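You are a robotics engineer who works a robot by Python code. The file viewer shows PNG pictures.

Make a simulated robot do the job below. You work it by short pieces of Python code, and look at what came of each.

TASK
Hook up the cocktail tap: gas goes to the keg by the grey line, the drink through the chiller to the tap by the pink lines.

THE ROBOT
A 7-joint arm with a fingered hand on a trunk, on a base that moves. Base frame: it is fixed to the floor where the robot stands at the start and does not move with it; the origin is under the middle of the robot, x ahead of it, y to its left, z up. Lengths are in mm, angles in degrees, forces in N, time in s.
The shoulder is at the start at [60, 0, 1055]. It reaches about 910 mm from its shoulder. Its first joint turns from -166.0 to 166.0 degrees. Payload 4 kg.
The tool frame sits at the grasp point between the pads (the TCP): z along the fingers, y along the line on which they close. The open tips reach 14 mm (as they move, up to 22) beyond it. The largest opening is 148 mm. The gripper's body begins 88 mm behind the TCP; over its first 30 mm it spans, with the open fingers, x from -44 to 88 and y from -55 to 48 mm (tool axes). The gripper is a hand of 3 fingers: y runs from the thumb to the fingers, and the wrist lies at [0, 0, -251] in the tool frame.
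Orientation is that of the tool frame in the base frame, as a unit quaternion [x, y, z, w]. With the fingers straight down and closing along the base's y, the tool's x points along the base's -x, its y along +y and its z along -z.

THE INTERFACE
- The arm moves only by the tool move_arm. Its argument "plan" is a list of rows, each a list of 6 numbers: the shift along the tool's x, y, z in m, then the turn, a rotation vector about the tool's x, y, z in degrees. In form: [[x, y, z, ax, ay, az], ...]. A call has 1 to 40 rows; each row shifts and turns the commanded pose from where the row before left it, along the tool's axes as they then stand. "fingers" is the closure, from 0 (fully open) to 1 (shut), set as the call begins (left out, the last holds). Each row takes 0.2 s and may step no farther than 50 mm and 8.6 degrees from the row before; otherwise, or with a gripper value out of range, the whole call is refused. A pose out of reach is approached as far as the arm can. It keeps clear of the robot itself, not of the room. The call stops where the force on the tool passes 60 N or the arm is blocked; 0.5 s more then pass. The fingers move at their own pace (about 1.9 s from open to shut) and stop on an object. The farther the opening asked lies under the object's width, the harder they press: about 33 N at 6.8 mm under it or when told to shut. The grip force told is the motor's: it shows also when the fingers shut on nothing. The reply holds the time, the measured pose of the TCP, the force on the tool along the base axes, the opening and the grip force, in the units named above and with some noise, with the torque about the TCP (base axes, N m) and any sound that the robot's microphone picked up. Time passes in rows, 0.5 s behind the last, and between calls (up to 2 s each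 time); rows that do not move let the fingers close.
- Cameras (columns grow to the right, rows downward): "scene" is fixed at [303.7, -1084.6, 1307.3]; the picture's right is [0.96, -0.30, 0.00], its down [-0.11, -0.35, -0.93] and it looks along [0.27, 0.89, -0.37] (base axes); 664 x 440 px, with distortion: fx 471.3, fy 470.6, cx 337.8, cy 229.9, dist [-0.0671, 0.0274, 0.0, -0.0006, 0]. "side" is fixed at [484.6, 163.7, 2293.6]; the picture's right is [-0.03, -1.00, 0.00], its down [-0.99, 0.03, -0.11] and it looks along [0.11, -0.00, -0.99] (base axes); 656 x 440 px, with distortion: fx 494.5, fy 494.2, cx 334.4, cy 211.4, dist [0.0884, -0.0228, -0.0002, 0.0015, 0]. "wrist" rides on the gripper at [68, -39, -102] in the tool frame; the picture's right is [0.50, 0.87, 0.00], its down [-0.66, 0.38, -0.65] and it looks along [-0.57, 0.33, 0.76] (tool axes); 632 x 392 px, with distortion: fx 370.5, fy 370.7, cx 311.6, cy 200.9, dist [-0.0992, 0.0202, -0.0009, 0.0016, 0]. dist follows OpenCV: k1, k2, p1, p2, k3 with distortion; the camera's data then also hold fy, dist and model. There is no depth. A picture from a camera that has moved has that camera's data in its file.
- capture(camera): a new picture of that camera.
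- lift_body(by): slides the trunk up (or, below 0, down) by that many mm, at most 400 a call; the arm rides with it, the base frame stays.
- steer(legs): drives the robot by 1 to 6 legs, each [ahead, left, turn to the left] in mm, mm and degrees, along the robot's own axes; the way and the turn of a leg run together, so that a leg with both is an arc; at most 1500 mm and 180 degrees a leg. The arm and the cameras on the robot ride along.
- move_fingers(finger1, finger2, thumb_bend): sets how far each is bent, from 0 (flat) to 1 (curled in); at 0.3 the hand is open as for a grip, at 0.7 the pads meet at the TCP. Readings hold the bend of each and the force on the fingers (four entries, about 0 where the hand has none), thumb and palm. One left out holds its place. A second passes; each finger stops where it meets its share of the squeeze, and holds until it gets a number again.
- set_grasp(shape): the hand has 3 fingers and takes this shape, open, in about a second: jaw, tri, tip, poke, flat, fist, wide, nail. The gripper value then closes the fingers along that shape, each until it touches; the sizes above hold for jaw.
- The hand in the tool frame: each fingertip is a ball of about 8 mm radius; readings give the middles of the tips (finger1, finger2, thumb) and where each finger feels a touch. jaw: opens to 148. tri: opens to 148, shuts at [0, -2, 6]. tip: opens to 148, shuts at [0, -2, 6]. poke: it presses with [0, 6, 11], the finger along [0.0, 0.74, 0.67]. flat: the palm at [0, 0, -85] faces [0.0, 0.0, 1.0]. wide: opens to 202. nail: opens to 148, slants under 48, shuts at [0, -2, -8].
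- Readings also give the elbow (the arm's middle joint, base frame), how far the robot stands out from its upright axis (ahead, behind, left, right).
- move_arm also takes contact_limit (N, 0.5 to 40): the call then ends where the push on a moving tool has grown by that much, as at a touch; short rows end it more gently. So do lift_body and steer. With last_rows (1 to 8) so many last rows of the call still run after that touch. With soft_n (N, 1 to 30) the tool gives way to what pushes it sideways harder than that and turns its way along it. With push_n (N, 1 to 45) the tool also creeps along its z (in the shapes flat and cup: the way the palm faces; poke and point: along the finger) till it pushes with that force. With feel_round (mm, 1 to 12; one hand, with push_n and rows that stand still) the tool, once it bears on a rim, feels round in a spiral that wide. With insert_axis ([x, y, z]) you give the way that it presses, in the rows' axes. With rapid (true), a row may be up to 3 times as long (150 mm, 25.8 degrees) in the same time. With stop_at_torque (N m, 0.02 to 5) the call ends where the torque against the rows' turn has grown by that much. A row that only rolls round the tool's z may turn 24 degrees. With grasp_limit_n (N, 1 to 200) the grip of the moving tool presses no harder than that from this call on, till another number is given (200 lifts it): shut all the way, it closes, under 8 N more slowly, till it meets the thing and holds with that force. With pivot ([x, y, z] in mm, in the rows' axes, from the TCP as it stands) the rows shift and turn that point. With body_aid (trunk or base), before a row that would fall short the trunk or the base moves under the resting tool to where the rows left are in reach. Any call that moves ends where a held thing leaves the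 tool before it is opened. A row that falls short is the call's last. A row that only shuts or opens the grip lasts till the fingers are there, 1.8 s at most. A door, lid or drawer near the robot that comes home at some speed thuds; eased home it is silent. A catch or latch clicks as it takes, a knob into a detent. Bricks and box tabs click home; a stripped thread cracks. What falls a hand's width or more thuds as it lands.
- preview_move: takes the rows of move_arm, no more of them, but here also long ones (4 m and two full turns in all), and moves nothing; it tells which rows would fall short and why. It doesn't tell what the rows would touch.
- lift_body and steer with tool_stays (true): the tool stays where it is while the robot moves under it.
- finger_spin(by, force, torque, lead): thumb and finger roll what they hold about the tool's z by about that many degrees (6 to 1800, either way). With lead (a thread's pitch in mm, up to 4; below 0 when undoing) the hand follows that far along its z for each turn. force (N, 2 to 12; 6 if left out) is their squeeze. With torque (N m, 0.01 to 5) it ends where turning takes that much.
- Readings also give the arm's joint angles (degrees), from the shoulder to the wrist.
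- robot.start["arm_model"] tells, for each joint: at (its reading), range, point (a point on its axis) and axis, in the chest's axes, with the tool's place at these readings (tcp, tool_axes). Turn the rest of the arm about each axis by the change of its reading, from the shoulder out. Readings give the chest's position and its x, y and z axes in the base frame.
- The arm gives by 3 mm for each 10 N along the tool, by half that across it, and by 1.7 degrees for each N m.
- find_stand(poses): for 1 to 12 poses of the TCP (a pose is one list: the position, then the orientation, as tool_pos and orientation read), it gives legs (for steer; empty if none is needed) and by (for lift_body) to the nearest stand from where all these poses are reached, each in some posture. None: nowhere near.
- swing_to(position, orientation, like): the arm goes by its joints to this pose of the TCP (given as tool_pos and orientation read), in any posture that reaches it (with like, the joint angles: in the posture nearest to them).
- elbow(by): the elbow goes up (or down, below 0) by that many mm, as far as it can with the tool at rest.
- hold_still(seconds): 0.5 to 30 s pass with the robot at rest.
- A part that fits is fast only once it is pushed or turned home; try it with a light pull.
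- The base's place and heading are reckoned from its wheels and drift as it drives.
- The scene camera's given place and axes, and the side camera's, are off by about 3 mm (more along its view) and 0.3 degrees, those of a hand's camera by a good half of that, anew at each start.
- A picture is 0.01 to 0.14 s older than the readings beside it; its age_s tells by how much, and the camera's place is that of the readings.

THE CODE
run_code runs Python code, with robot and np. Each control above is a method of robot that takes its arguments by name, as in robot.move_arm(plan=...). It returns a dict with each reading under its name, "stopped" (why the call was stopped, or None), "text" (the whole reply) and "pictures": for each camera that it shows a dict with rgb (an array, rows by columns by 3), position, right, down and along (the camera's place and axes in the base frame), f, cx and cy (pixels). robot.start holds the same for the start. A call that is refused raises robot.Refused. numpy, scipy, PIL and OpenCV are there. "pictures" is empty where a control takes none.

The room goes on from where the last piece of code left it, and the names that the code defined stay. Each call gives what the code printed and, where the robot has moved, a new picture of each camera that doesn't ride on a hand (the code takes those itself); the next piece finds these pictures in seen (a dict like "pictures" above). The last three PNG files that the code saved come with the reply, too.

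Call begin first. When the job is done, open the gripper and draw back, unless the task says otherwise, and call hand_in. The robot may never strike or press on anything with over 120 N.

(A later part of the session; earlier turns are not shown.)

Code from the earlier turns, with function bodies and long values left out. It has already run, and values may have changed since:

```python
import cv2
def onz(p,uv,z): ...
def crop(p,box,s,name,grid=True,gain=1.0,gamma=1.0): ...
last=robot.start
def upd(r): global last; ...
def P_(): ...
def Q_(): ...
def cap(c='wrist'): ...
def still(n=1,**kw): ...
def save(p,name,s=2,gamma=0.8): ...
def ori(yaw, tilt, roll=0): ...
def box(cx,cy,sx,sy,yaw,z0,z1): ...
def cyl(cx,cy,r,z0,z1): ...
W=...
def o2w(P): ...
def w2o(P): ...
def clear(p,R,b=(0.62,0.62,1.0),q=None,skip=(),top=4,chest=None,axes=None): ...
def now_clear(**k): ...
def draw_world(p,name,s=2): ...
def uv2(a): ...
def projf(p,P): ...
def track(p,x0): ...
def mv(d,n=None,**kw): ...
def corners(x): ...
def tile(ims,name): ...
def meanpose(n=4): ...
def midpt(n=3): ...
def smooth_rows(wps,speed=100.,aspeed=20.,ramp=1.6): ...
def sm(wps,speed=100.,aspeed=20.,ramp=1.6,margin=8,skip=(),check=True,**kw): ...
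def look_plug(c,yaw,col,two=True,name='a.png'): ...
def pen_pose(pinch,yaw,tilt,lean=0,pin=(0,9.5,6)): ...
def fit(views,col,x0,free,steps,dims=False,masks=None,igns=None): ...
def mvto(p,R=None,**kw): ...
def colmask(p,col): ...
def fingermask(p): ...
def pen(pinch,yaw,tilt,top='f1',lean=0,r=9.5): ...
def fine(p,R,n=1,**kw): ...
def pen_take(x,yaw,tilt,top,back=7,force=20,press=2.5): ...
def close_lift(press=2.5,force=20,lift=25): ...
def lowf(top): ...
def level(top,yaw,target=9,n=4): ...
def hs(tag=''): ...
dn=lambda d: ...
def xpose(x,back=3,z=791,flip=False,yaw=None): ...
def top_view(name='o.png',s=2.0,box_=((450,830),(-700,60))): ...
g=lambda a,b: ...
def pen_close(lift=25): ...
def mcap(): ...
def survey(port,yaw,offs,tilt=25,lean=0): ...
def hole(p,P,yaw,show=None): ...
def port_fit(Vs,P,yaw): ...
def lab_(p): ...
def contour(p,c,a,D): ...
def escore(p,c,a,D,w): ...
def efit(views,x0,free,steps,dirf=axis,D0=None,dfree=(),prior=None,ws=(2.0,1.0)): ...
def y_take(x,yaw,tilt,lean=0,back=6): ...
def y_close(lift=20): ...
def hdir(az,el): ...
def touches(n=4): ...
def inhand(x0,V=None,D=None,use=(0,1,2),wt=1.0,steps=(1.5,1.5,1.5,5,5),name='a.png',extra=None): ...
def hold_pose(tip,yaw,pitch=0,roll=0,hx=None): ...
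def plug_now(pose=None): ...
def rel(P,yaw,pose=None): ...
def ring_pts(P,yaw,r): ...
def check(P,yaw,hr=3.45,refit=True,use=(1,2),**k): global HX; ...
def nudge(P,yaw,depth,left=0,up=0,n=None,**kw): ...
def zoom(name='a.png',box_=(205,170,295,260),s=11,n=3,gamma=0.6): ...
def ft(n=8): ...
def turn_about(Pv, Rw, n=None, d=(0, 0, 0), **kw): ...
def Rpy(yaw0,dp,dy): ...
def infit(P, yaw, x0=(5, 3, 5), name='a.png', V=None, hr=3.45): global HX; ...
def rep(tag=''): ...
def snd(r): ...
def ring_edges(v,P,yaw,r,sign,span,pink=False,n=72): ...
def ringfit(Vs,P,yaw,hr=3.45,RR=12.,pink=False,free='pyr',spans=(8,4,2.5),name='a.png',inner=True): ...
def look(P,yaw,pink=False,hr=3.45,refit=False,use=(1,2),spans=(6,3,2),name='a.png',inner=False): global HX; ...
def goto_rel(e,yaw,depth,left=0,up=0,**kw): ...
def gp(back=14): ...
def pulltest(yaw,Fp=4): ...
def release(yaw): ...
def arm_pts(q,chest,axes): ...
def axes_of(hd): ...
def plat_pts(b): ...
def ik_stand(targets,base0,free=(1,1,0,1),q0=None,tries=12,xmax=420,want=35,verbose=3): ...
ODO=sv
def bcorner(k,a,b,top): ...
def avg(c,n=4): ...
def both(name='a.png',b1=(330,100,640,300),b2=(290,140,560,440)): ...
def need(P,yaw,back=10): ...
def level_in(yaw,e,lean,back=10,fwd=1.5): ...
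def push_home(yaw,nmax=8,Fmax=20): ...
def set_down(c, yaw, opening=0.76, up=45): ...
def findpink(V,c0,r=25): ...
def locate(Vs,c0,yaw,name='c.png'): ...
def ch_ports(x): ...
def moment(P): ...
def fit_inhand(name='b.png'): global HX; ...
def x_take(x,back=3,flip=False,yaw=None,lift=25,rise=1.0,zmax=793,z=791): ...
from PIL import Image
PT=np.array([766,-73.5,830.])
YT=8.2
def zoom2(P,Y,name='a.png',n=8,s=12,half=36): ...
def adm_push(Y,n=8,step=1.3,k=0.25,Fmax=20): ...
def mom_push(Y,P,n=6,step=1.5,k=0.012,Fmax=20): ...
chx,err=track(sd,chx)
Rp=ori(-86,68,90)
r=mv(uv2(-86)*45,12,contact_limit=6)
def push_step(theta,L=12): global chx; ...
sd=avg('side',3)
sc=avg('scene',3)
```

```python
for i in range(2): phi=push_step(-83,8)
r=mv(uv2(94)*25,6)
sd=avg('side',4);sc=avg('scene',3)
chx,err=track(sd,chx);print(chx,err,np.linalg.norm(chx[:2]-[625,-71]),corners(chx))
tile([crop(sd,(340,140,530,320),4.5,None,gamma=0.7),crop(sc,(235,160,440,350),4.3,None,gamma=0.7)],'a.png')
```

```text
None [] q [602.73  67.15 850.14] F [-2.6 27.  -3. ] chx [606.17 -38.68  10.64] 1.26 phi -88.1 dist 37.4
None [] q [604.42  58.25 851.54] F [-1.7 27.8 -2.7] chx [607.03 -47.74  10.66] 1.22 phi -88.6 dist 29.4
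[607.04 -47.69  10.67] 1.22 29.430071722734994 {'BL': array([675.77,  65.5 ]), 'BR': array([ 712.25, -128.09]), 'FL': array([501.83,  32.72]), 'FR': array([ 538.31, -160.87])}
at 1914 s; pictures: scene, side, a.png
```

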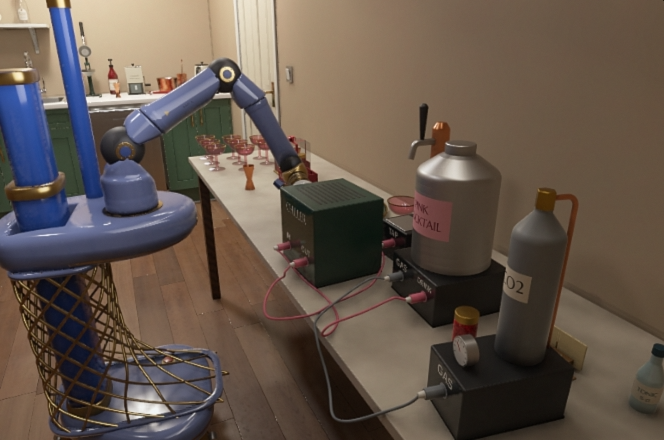

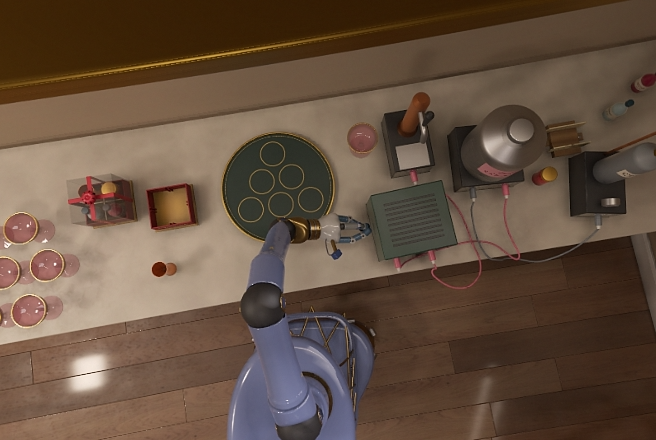

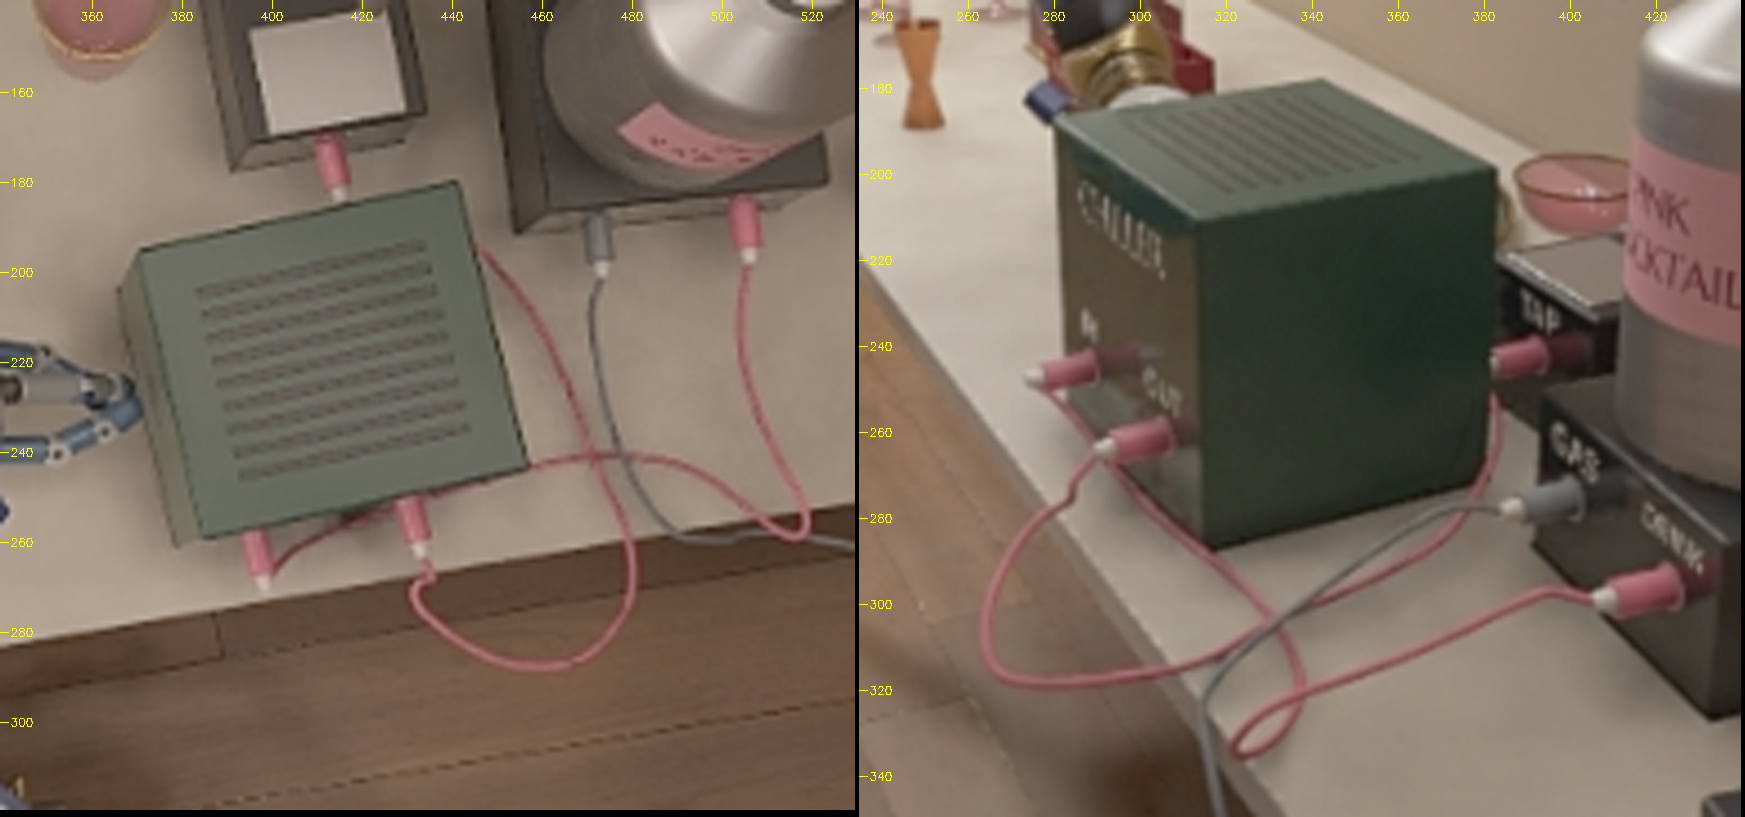

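```python
r=sm([(P_()+[0,25,60],None),(np.array([560,170,1030.]),ori(-86,40,90)),(np.array([520,200,1090.]),ori(-86,0,90))],speed=80,aspeed=25,margin=3)
still(4,fingers=0.6)
s0=robot.start['pictures']['side'];sd=avg('side',4)
Wc=W['chiller'];x0,e0=track(s0,np.array([625,-71,6.4]));W['chiller']=Wc;print('start',x0,e0,'now',chx,np.linalg.norm(x0[:2]-chx[:2]))
b=(300,60,656,310)
bl=(s0['rgb'].astype(float)*0.5+sd['rgb']*0.5).astype(np.uint8)
crop(s0,b,4,'a.png',gamma=0.7);crop(bl,b,4,'b.png',gamma=0.7);
```

```text
at [ 519.7  200.7 1089.9] q [13.6, 9.8, 2.0, 92.3, -0.1, 78.0, -104.4] path [(23, 'chiller', 'f1tip', 0.12), (56, 'tray', 'palm', 0.12)] now [(179, 'chiller', 'th'), (283, 'tray', 'f1tip')]
start [625.  -71.    6.4] 0.71 now [607.04 -47.69  10.67] 29.430071722734994
at 1924 s; pictures: scene, side, a.png, b.png
```

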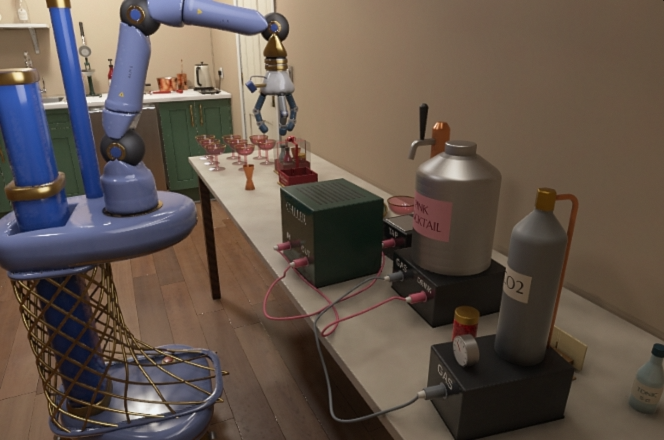

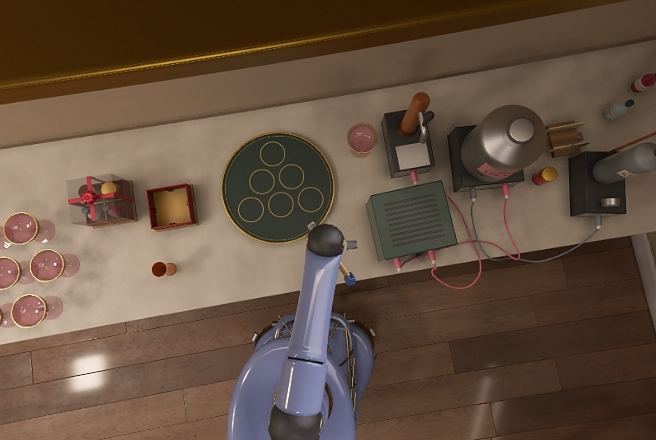

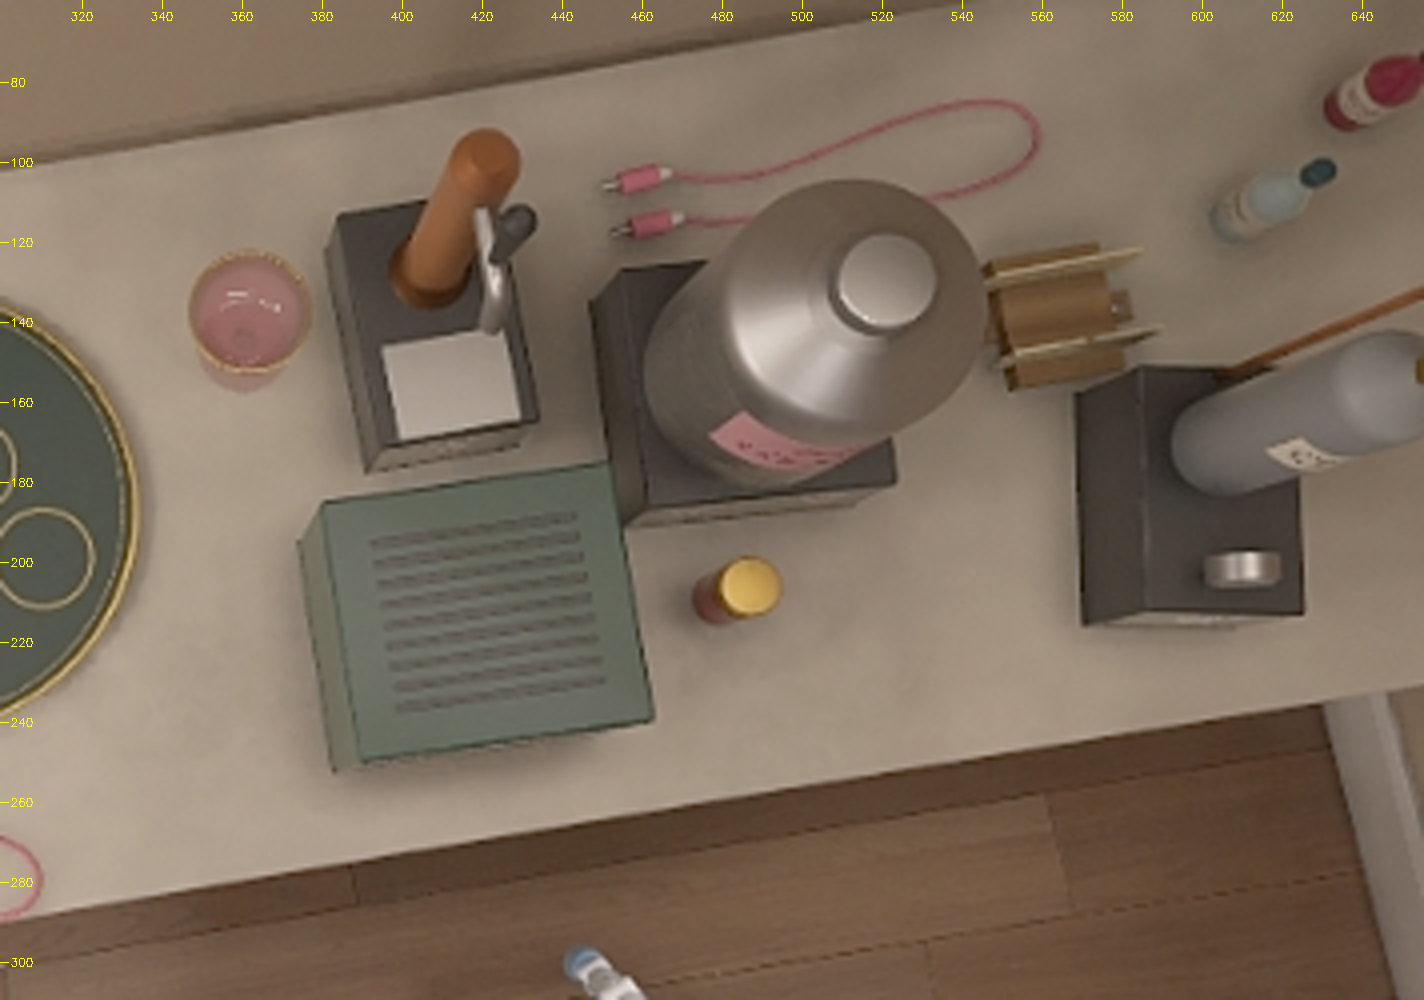

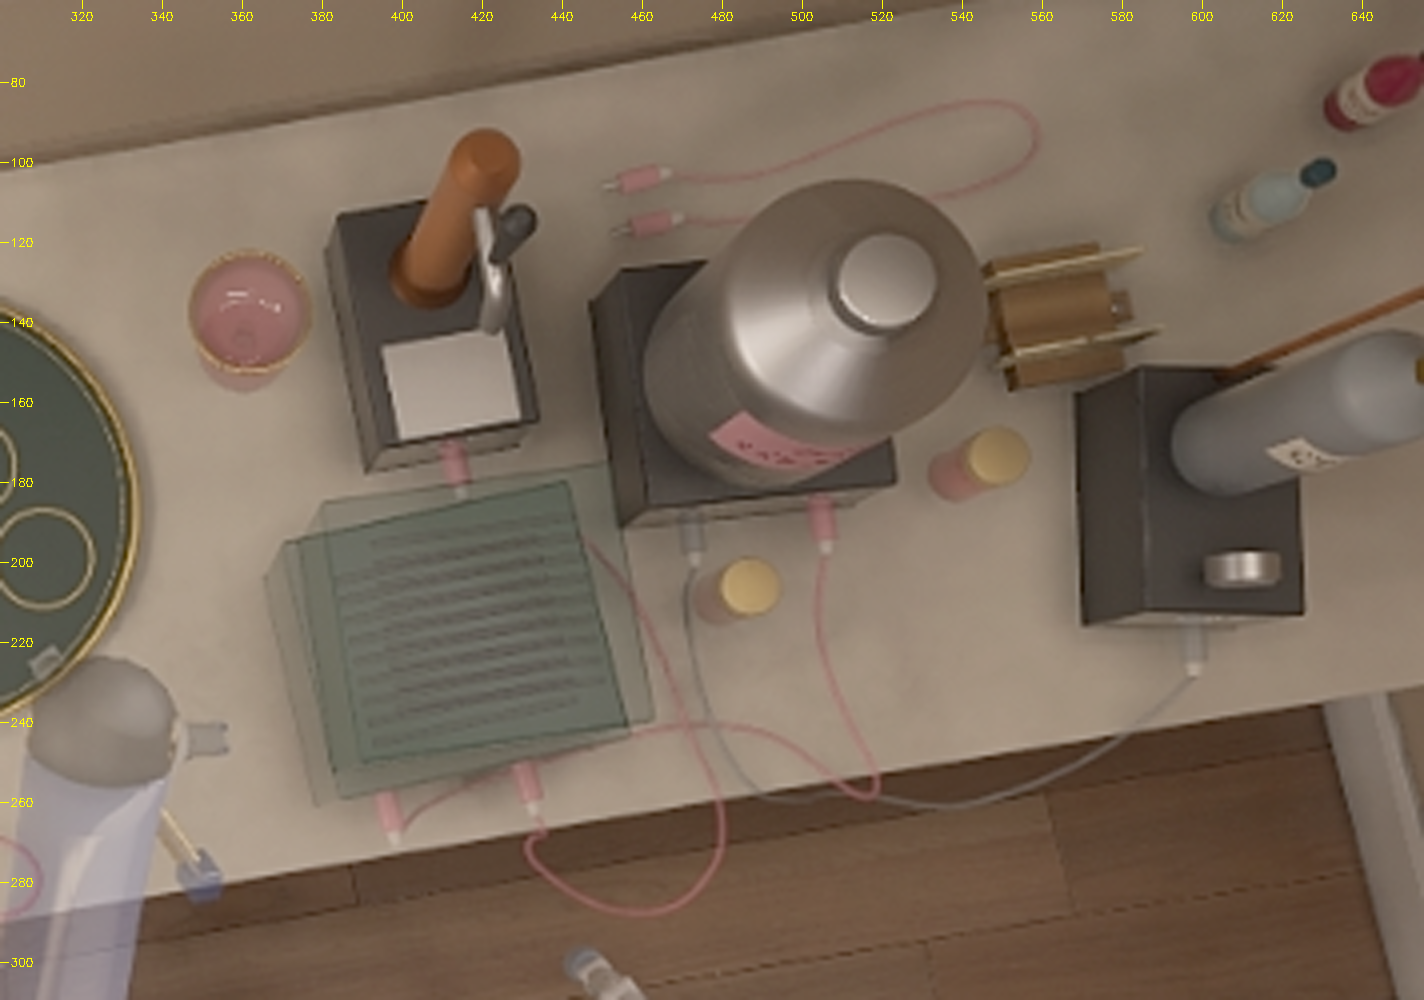

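```python
r=upd(robot.steer(legs=[[0,-590,0],[45,0,0]]));print(r['stopped'],r['robot x, y, heading'],P_())
ODO[0]=np.array([10.,-10,0])
W['plugI']=box(*(ch_ports(chx)[0]-uv2(chx[2])*19.5)[:2],39,18,chx[2],821,839)
W['plugO']=box(*(ch_ports(chx)[1]-uv2(chx[2])*19.5)[:2],39,18,chx[2],821,839)
r=sm([(w2o([620,-440,1020.]),ori(172,0,0))],speed=80,aspeed=25)
V=mcap();draw_world(V,'b.png');save(V,'a.png');print(last['bend'],last['opening'])
```

```text
None [105.2, -318.3, 1.1] [ 574.9 -394.2 1089.1]
at [ 609.  -432.2 1021.8] q [14.9, 19.0, -0.6, 92.0, 0.1, 69.0, -96.3] path [(86, 'keg', 'f2', 0.88), (100, 'keg2', 'f2', 0.75)] now [(89, 'keg', 'f2'), (103, 'keg2', 'f2')]
[0.54, 0.54, 0.54] 59.7
at 1933 s; pictures: scene, side, b.png, a.png
```

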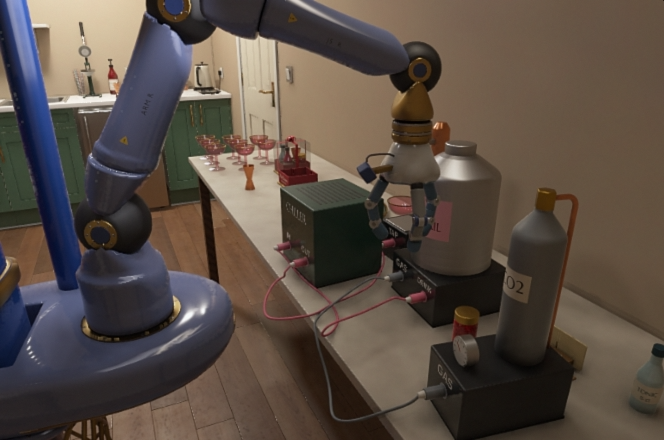

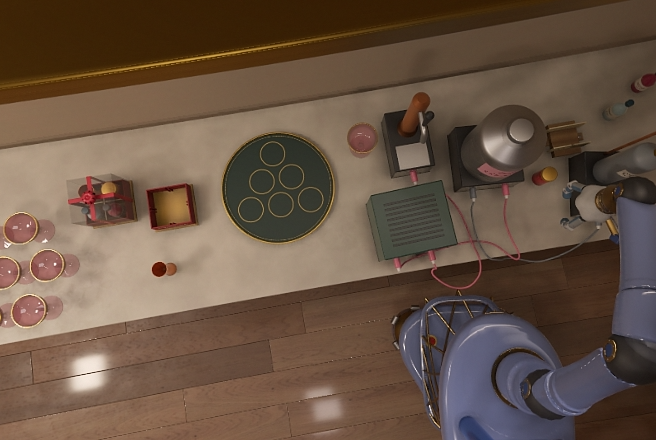

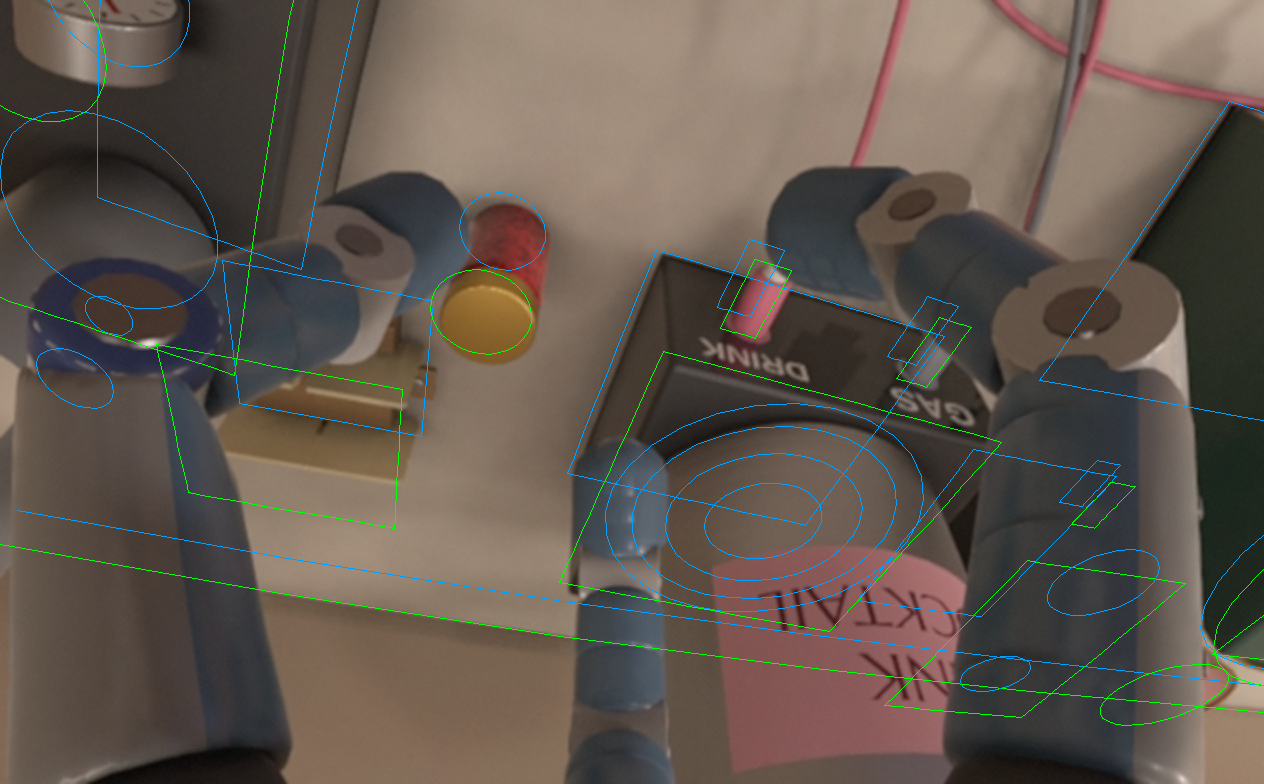

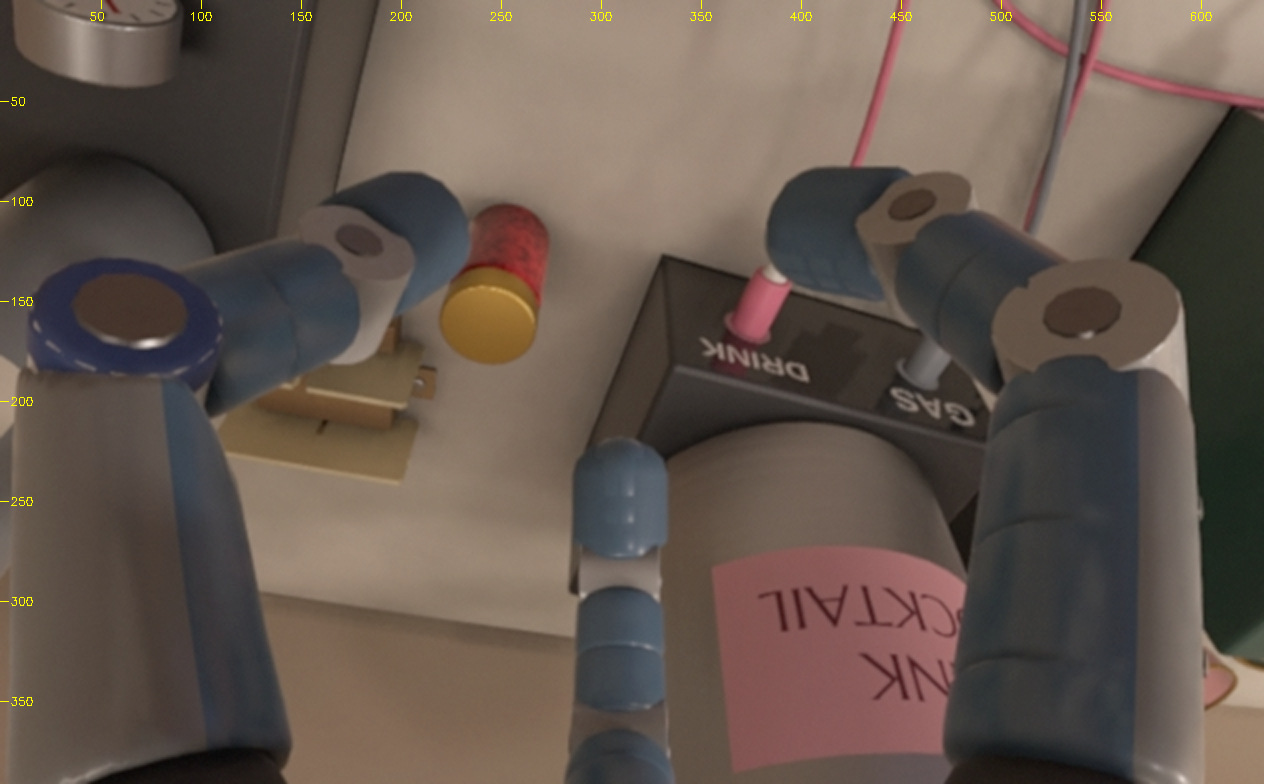

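```python
j1=onz(V,(244,161),857);k=onz(V,(331.5,127),781);print(j1,bcorner('kegbase',-1,-1,False)-k)
ODO[0]=np.r_[(bcorner('kegbase',-1,-1,False)-k)[:2],0];print(ODO,o2w(j1))
W['jar']=cyl(*o2w(j1)[:2],21,781,857)
Rj=ori(172,0,0)
still(3,fingers=0.55);print(last['bend'],last['fingertips'])
print(clear(np.r_[j1[:2],835],Rj,last['bend'],top=6))
r=sm([(np.r_[j1[:2],905],Rj)],speed=70)
V=mcap();draw_world(V,'b.png')
```

```text
[ 731.99 -446.78  857.  ] [  9.02 -14.81   0.  ]
[array([  9.02, -14.81,   0.  ]), 0.0] [ 741.01 -461.58  857.  ]
[0.52, 0.52, 0.52] [[35.9, 19.8, 6.5], [-35.6, 21.0, 5.9], [0.1, -41.3, 6.2]]
[(13, 'jar', 'f2tip'), (22, 'co2base', 'th'), (32, 'card', 'f2'), (35, 'co2', 'th'), (39, 'kegbase', 'f1'), (40, 'table', 'f1tip')]
at [ 732.2 -445.8  903.1] q [13.9, 46.9, 0.2, 66.7, -0.3, 66.4, -94.5] path [(35, 'co2', 'th', 1.0), (39, 'jar', 'f2tip', 1.0)] now [(36, 'co2', 'th'), (37, 'jar', 'thtip')]
at 1939 s; pictures: scene, side, b.png
```

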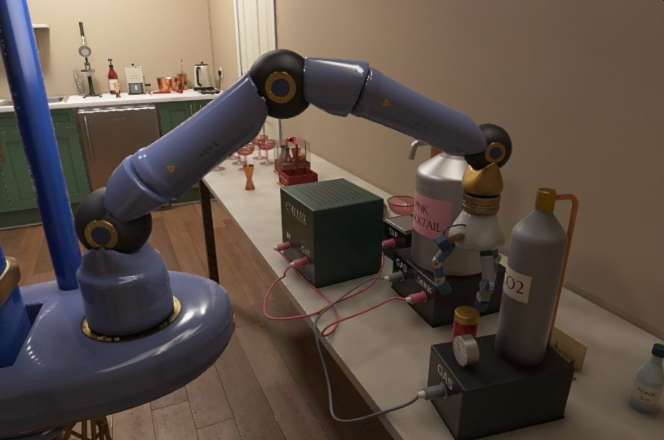

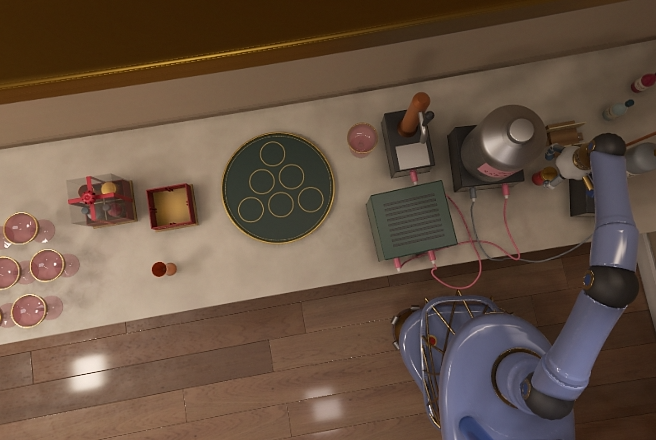

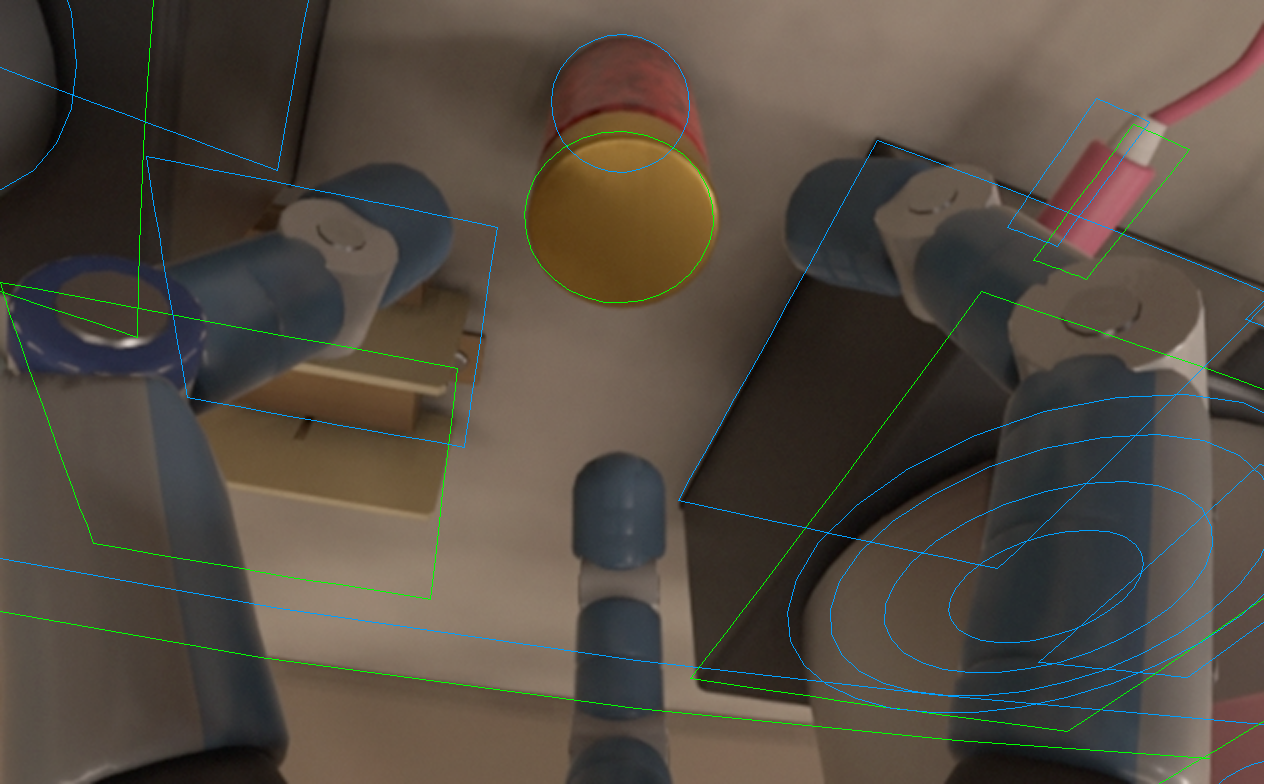

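```python
j2=onz(V,(310.5,110.5),857);print(j2)
r=mvto(np.r_[j2[:2],835],Rj,contact_limit=4) if False else mv(np.r_[j2[:2],835]-P_(),12,contact_limit=4)
print(r['stopped'],P_())
still(10,fingers=1.0,grasp_limit_n=14);still(3);hs('shut')
zg=meanpose(2)[0][2];f0=ft(3)
r=mv([0,0,30],8);hs('up');print(ft(3)[0]-f0[0],zg)
save(cap(),'b.png')
```

```text
[ 731.34 -446.31  857.  ]
None [ 731.  -448.2  834.6]
shut [[23.1, 12.8, 4.2], [-24.1, 14.0, 5.1], [0.2, -24.9, 5.4]] [12.0, 12.3, 12.2] [[17.9, 10.7, 4.7], [-19.0, 11.1, 5.0], [0.5, -19.9, 5.8]] [-0.12, -0.02, -0.03] 13.7 37.7 None
up [[23.1, 12.8, 4.2], [-24.0, 13.1, 4.9], [0.2, -24.9, 5.4]] [11.3, 12.8, 12.6] [[18.5, 11.1, 4.7], [-20.1, 10.9, 5.6], [-0.8, -19.9, 5.0]] None 13.7 37.9 None
[ 0.23  0.04 -1.47] 834.5
at 1951 s; pictures: scene, side, b.png
```

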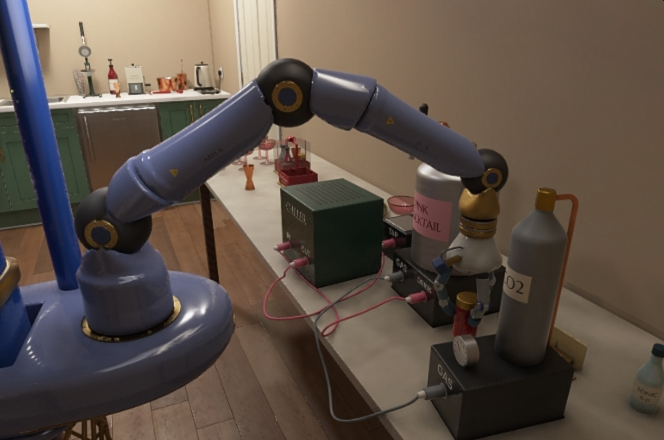

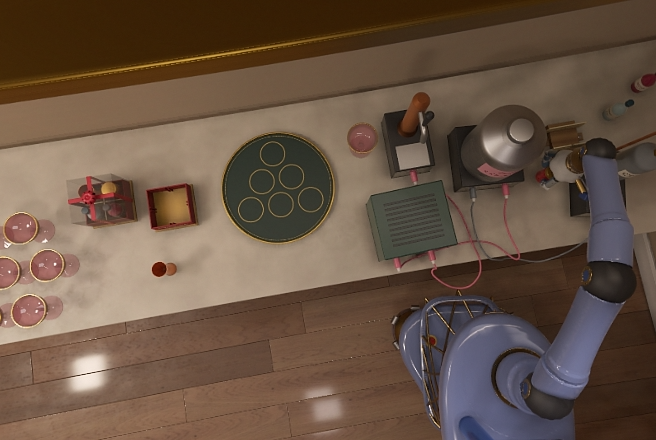

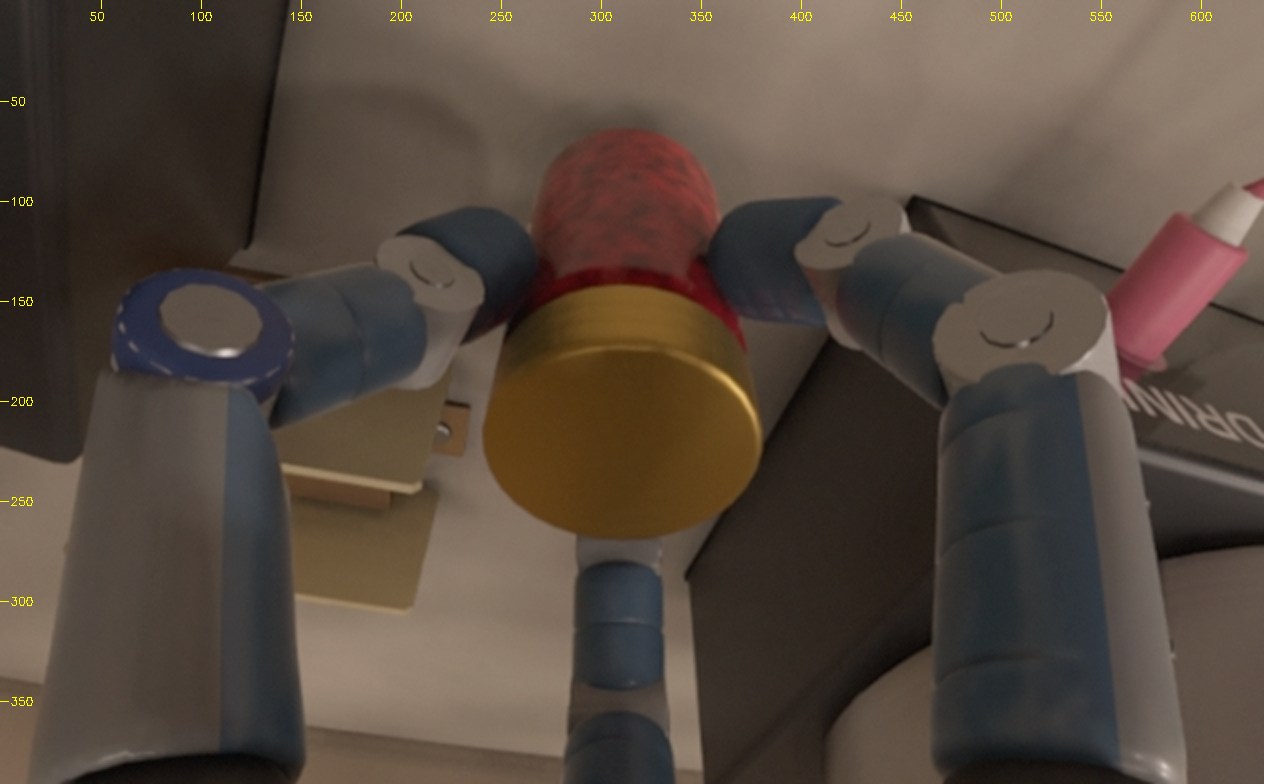

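```python
Wj=W.pop('jar')
tgt=w2o([636,-296,0]);Rk=ori(210,0,0)
print(clear(np.r_[tgt[:2],835],Rk,(0.54,0.54,0.54),top=5))
r=sm([(np.array([720,-446,925.]),Rj),(np.array([620,-430,930.]),ori(185,0,0)),(np.r_[tgt[:2]+[-8,0],925],Rk),(np.r_[tgt[:2],905],Rk)],speed=60,aspeed=20);hs()
V=mcap()
im=crop(V,(0,0,632,392),2,None,gamma=0.8)
for z in (781,815): cv2.polylines(im,[np.round((projf(V,np.array([np.r_[tgt[:2],z]+21*uv2(a) for a in range(0,360,15)]))+.5)*2).astype(np.int32)],True,(0,255,255),1)
Image.fromarray(im).save('b.png')
both('a.png',b1=(420,140,600,300),b2=(280,180,500,380));
```

```text
[(8, 'plugG', 'f2'), (12, 'plugD', 'th'), (33, 'keg', 'palm'), (36, 'kegbase', 'f2'), (40, 'table', 'f1tip')]
at [ 626.7 -281.5  904.4] q [4.8, 28.4, 10.7, 100.3, -6.5, 52.4, -110.2] path [(33, 'keg', 'palm', 4.0), (38, 'card', 'f2tip', 0.12)] now [(33, 'keg', 'palm'), (47, 'keg2', 'palm')]
 [[23.1, 12.8, 4.2], [-24.4, 13.6, 4.8], [-0.4, -25.0, 6.3]] [11.4, 11.9, 12.7] [[17.7, 10.7, 5.0], [-19.4, 11.0, 5.2], [0.1, -20.6, 5.6]] None 14.1 37.9 None
at 1959 s; pictures: scene, side, b.png, a.png
```

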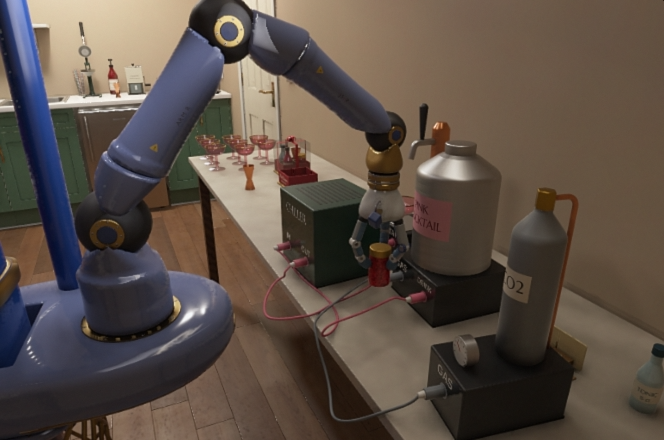

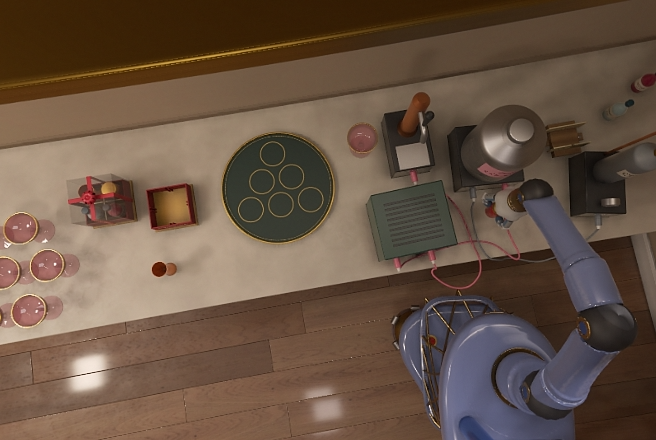

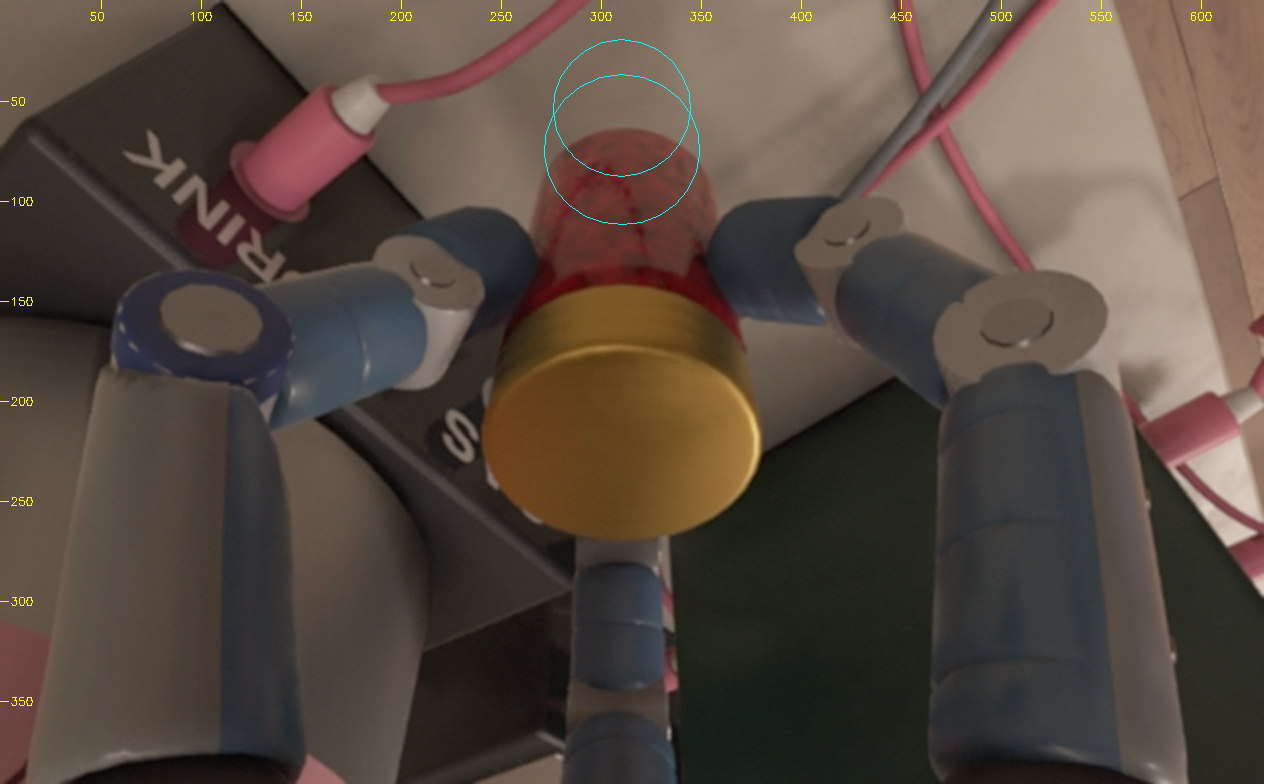

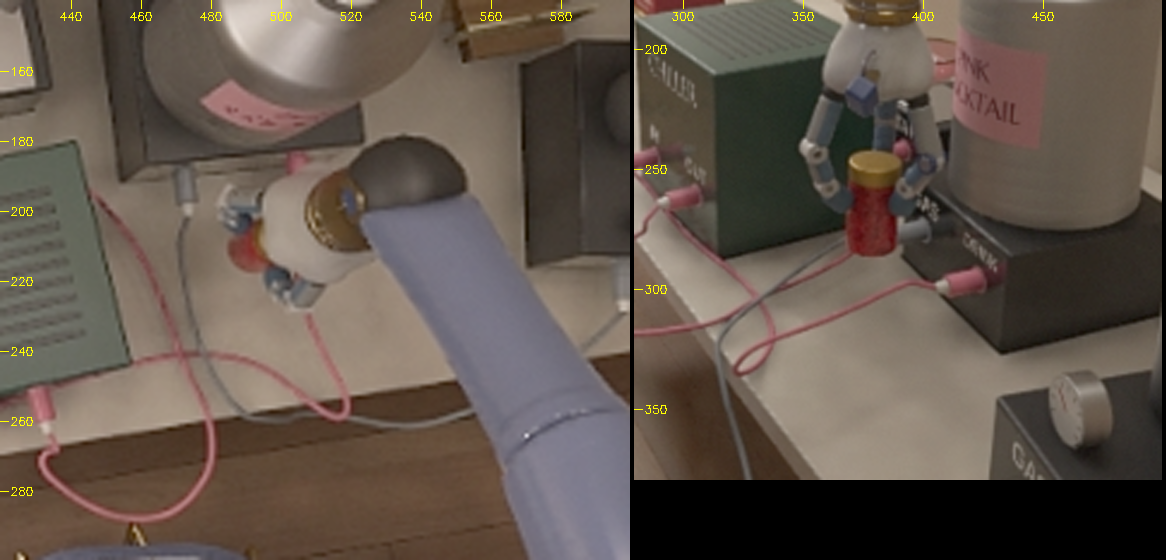

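```python
r=mv([0,0,zg+8-P_()[2]],10,contact_limit=3);print(r['stopped'],P_())
r=mv([0,0,-12],12,contact_limit=3);print(r['stopped'],P_(),r['force'])
still(3,fingers=0.68);hs();still(4,fingers=0.6);hs();print(now_clear())
r=mv([0,0,60],12,contact_limit=3);print(r['stopped'])
r=sm([(P_()+[-30,0,90],None)],speed=70)
save(cap(),'b.png')
both('a.png',b1=(420,140,600,300),b2=(280,180,500,380));
```

```text
None [ 628.2 -281.2  843.5]
stopped in row 11: the force on the tool changed by as much as was asked; the commanded pose now lies on the row's line, as far along as the tool got [ 628.3 -280.6  834.8] [0.0, -0.1, -1.0]
 [[27.0, 15.0, 5.4], [-26.6, 16.1, 5.9], [-0.2, -30.8, 6.4]] [0.1, 0.0, 0.0] None [-0.14, -0.01, -0.08] 0.1 47.9 None
 [[32.0, 19.6, 6.1], [-31.8, 19.6, 6.6], [-0.3, -37.5, 6.4]] [0.0, 0.0, 0.0] None [-0.18, 0.32, 0.19] 0.1 58.7 None
[(6, 'plugG', 'f2'), (11, 'plugD', 'th'), (31, 'keg', 'palm'), (35, 'kegbase', 'f2')]
None
at [ 597.  -281.4  984.2] q [6.9, 17.6, 13.0, 101.2, -4.5, 62.0, -111.2] path [(34, 'keg', 'palm', 0.12), (48, 'keg2', 'palm', 0.12)] now [(64, 'keg', 'palm'), (77, 'keg2', 'palm')]
at 1973 s; pictures: scene, side, b.png, a.png
```

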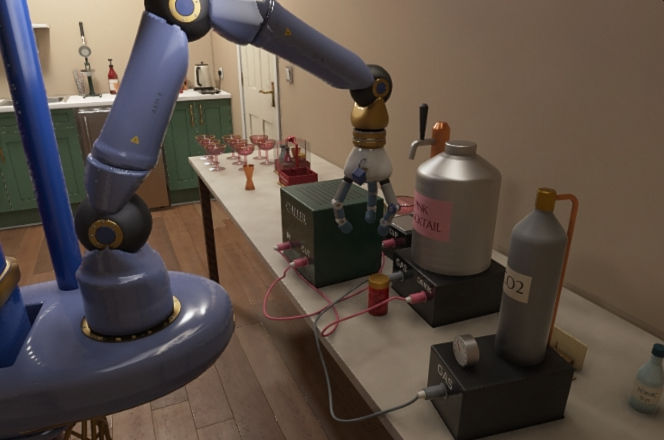

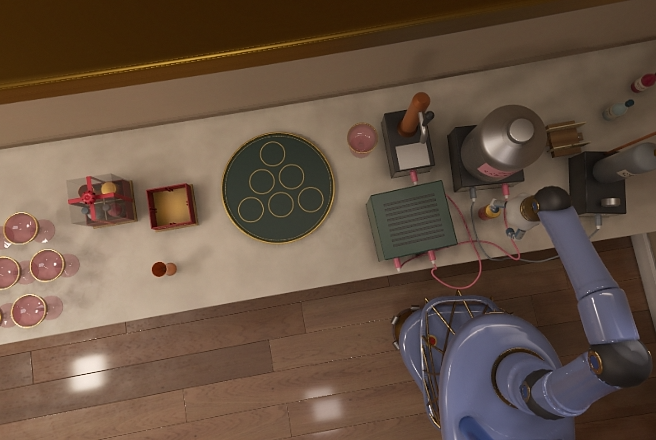

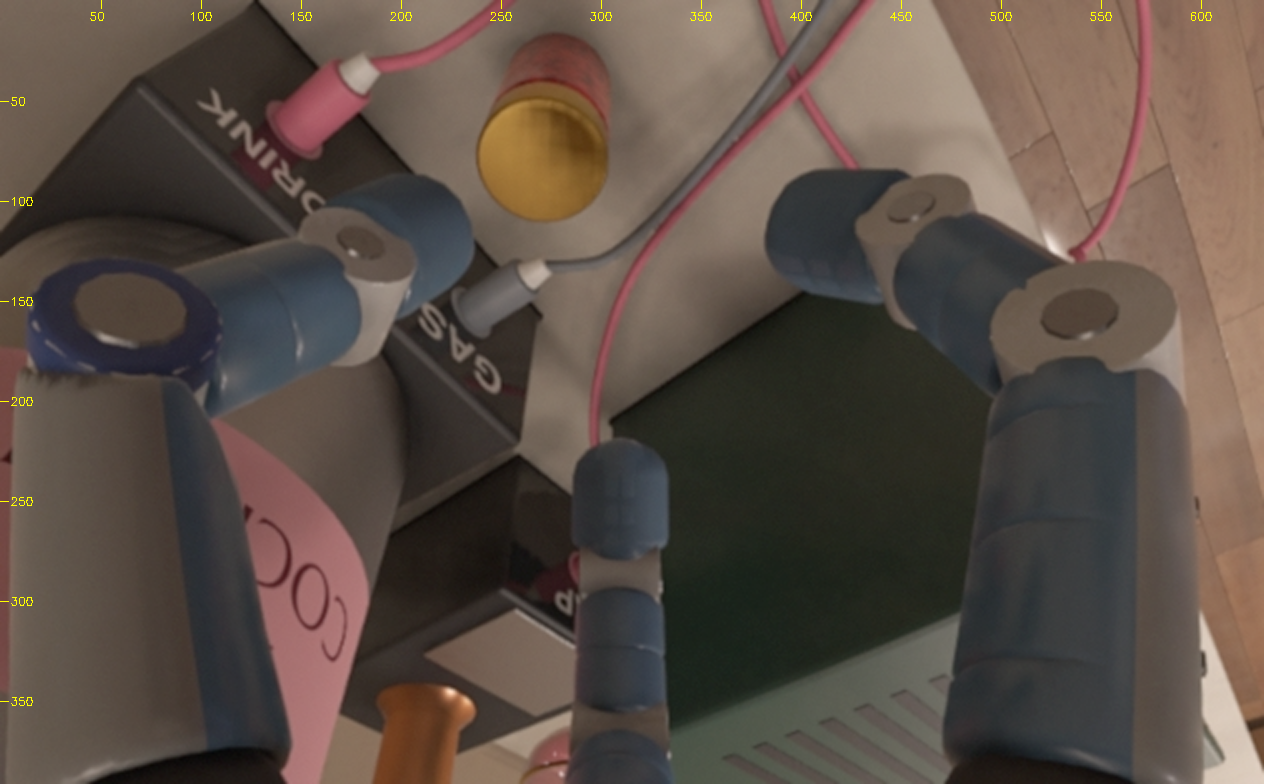

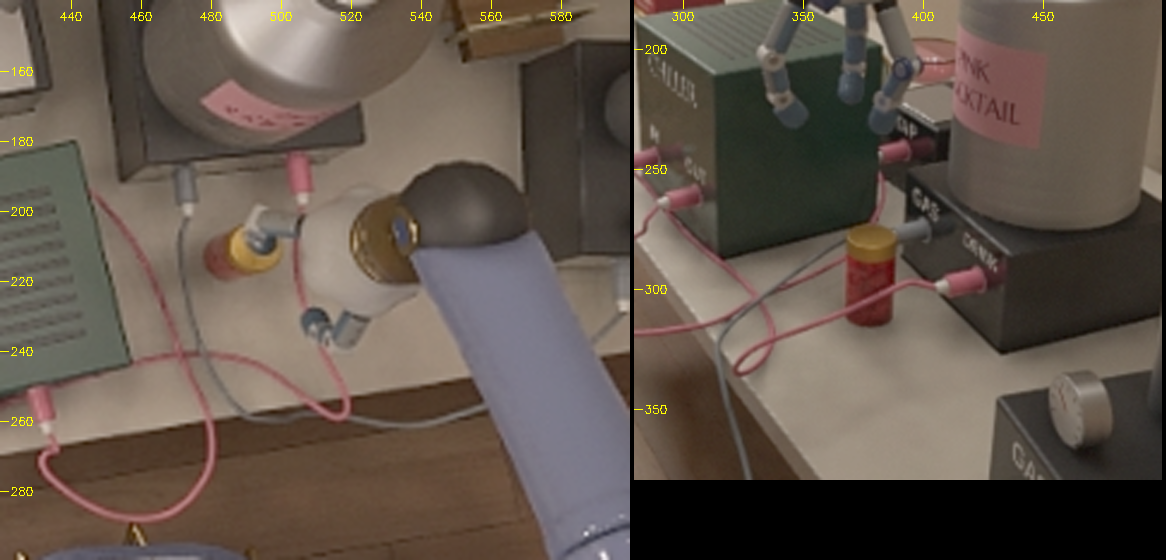

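```python
W['jar']=cyl(637,-296,21,781,857)
r=sm([(w2o([600,-200,1060.]),ori(225,0,0)),(w2o([715,-125,1040.]),ori(232,0,0))],speed=70,aspeed=20,margin=20)
V=avg('wrist',4);save(V,'b.png')
c=projf(V,w2o(PT-uv2(YT)*20)[None])[0];print(c)
crop(V,(c[0]-70,c[1]-60,c[0]+70,c[1]+60),8,'a.png',gamma=0.65);
```

```text
at [ 707.  -110.1 1041.8] q [-11.5, 44.3, 19.5, 48.7, -13.4, 88.9, -115.0] path [(40, 'keg', 'th', 1.75), (44, 'spout', 'palm', 2.0)] now [(43, 'keg', 'th'), (43, 'spout', 'palm')]
[282.79  78.35]
at 1979 s; pictures: scene, side, b.png, a.png
```

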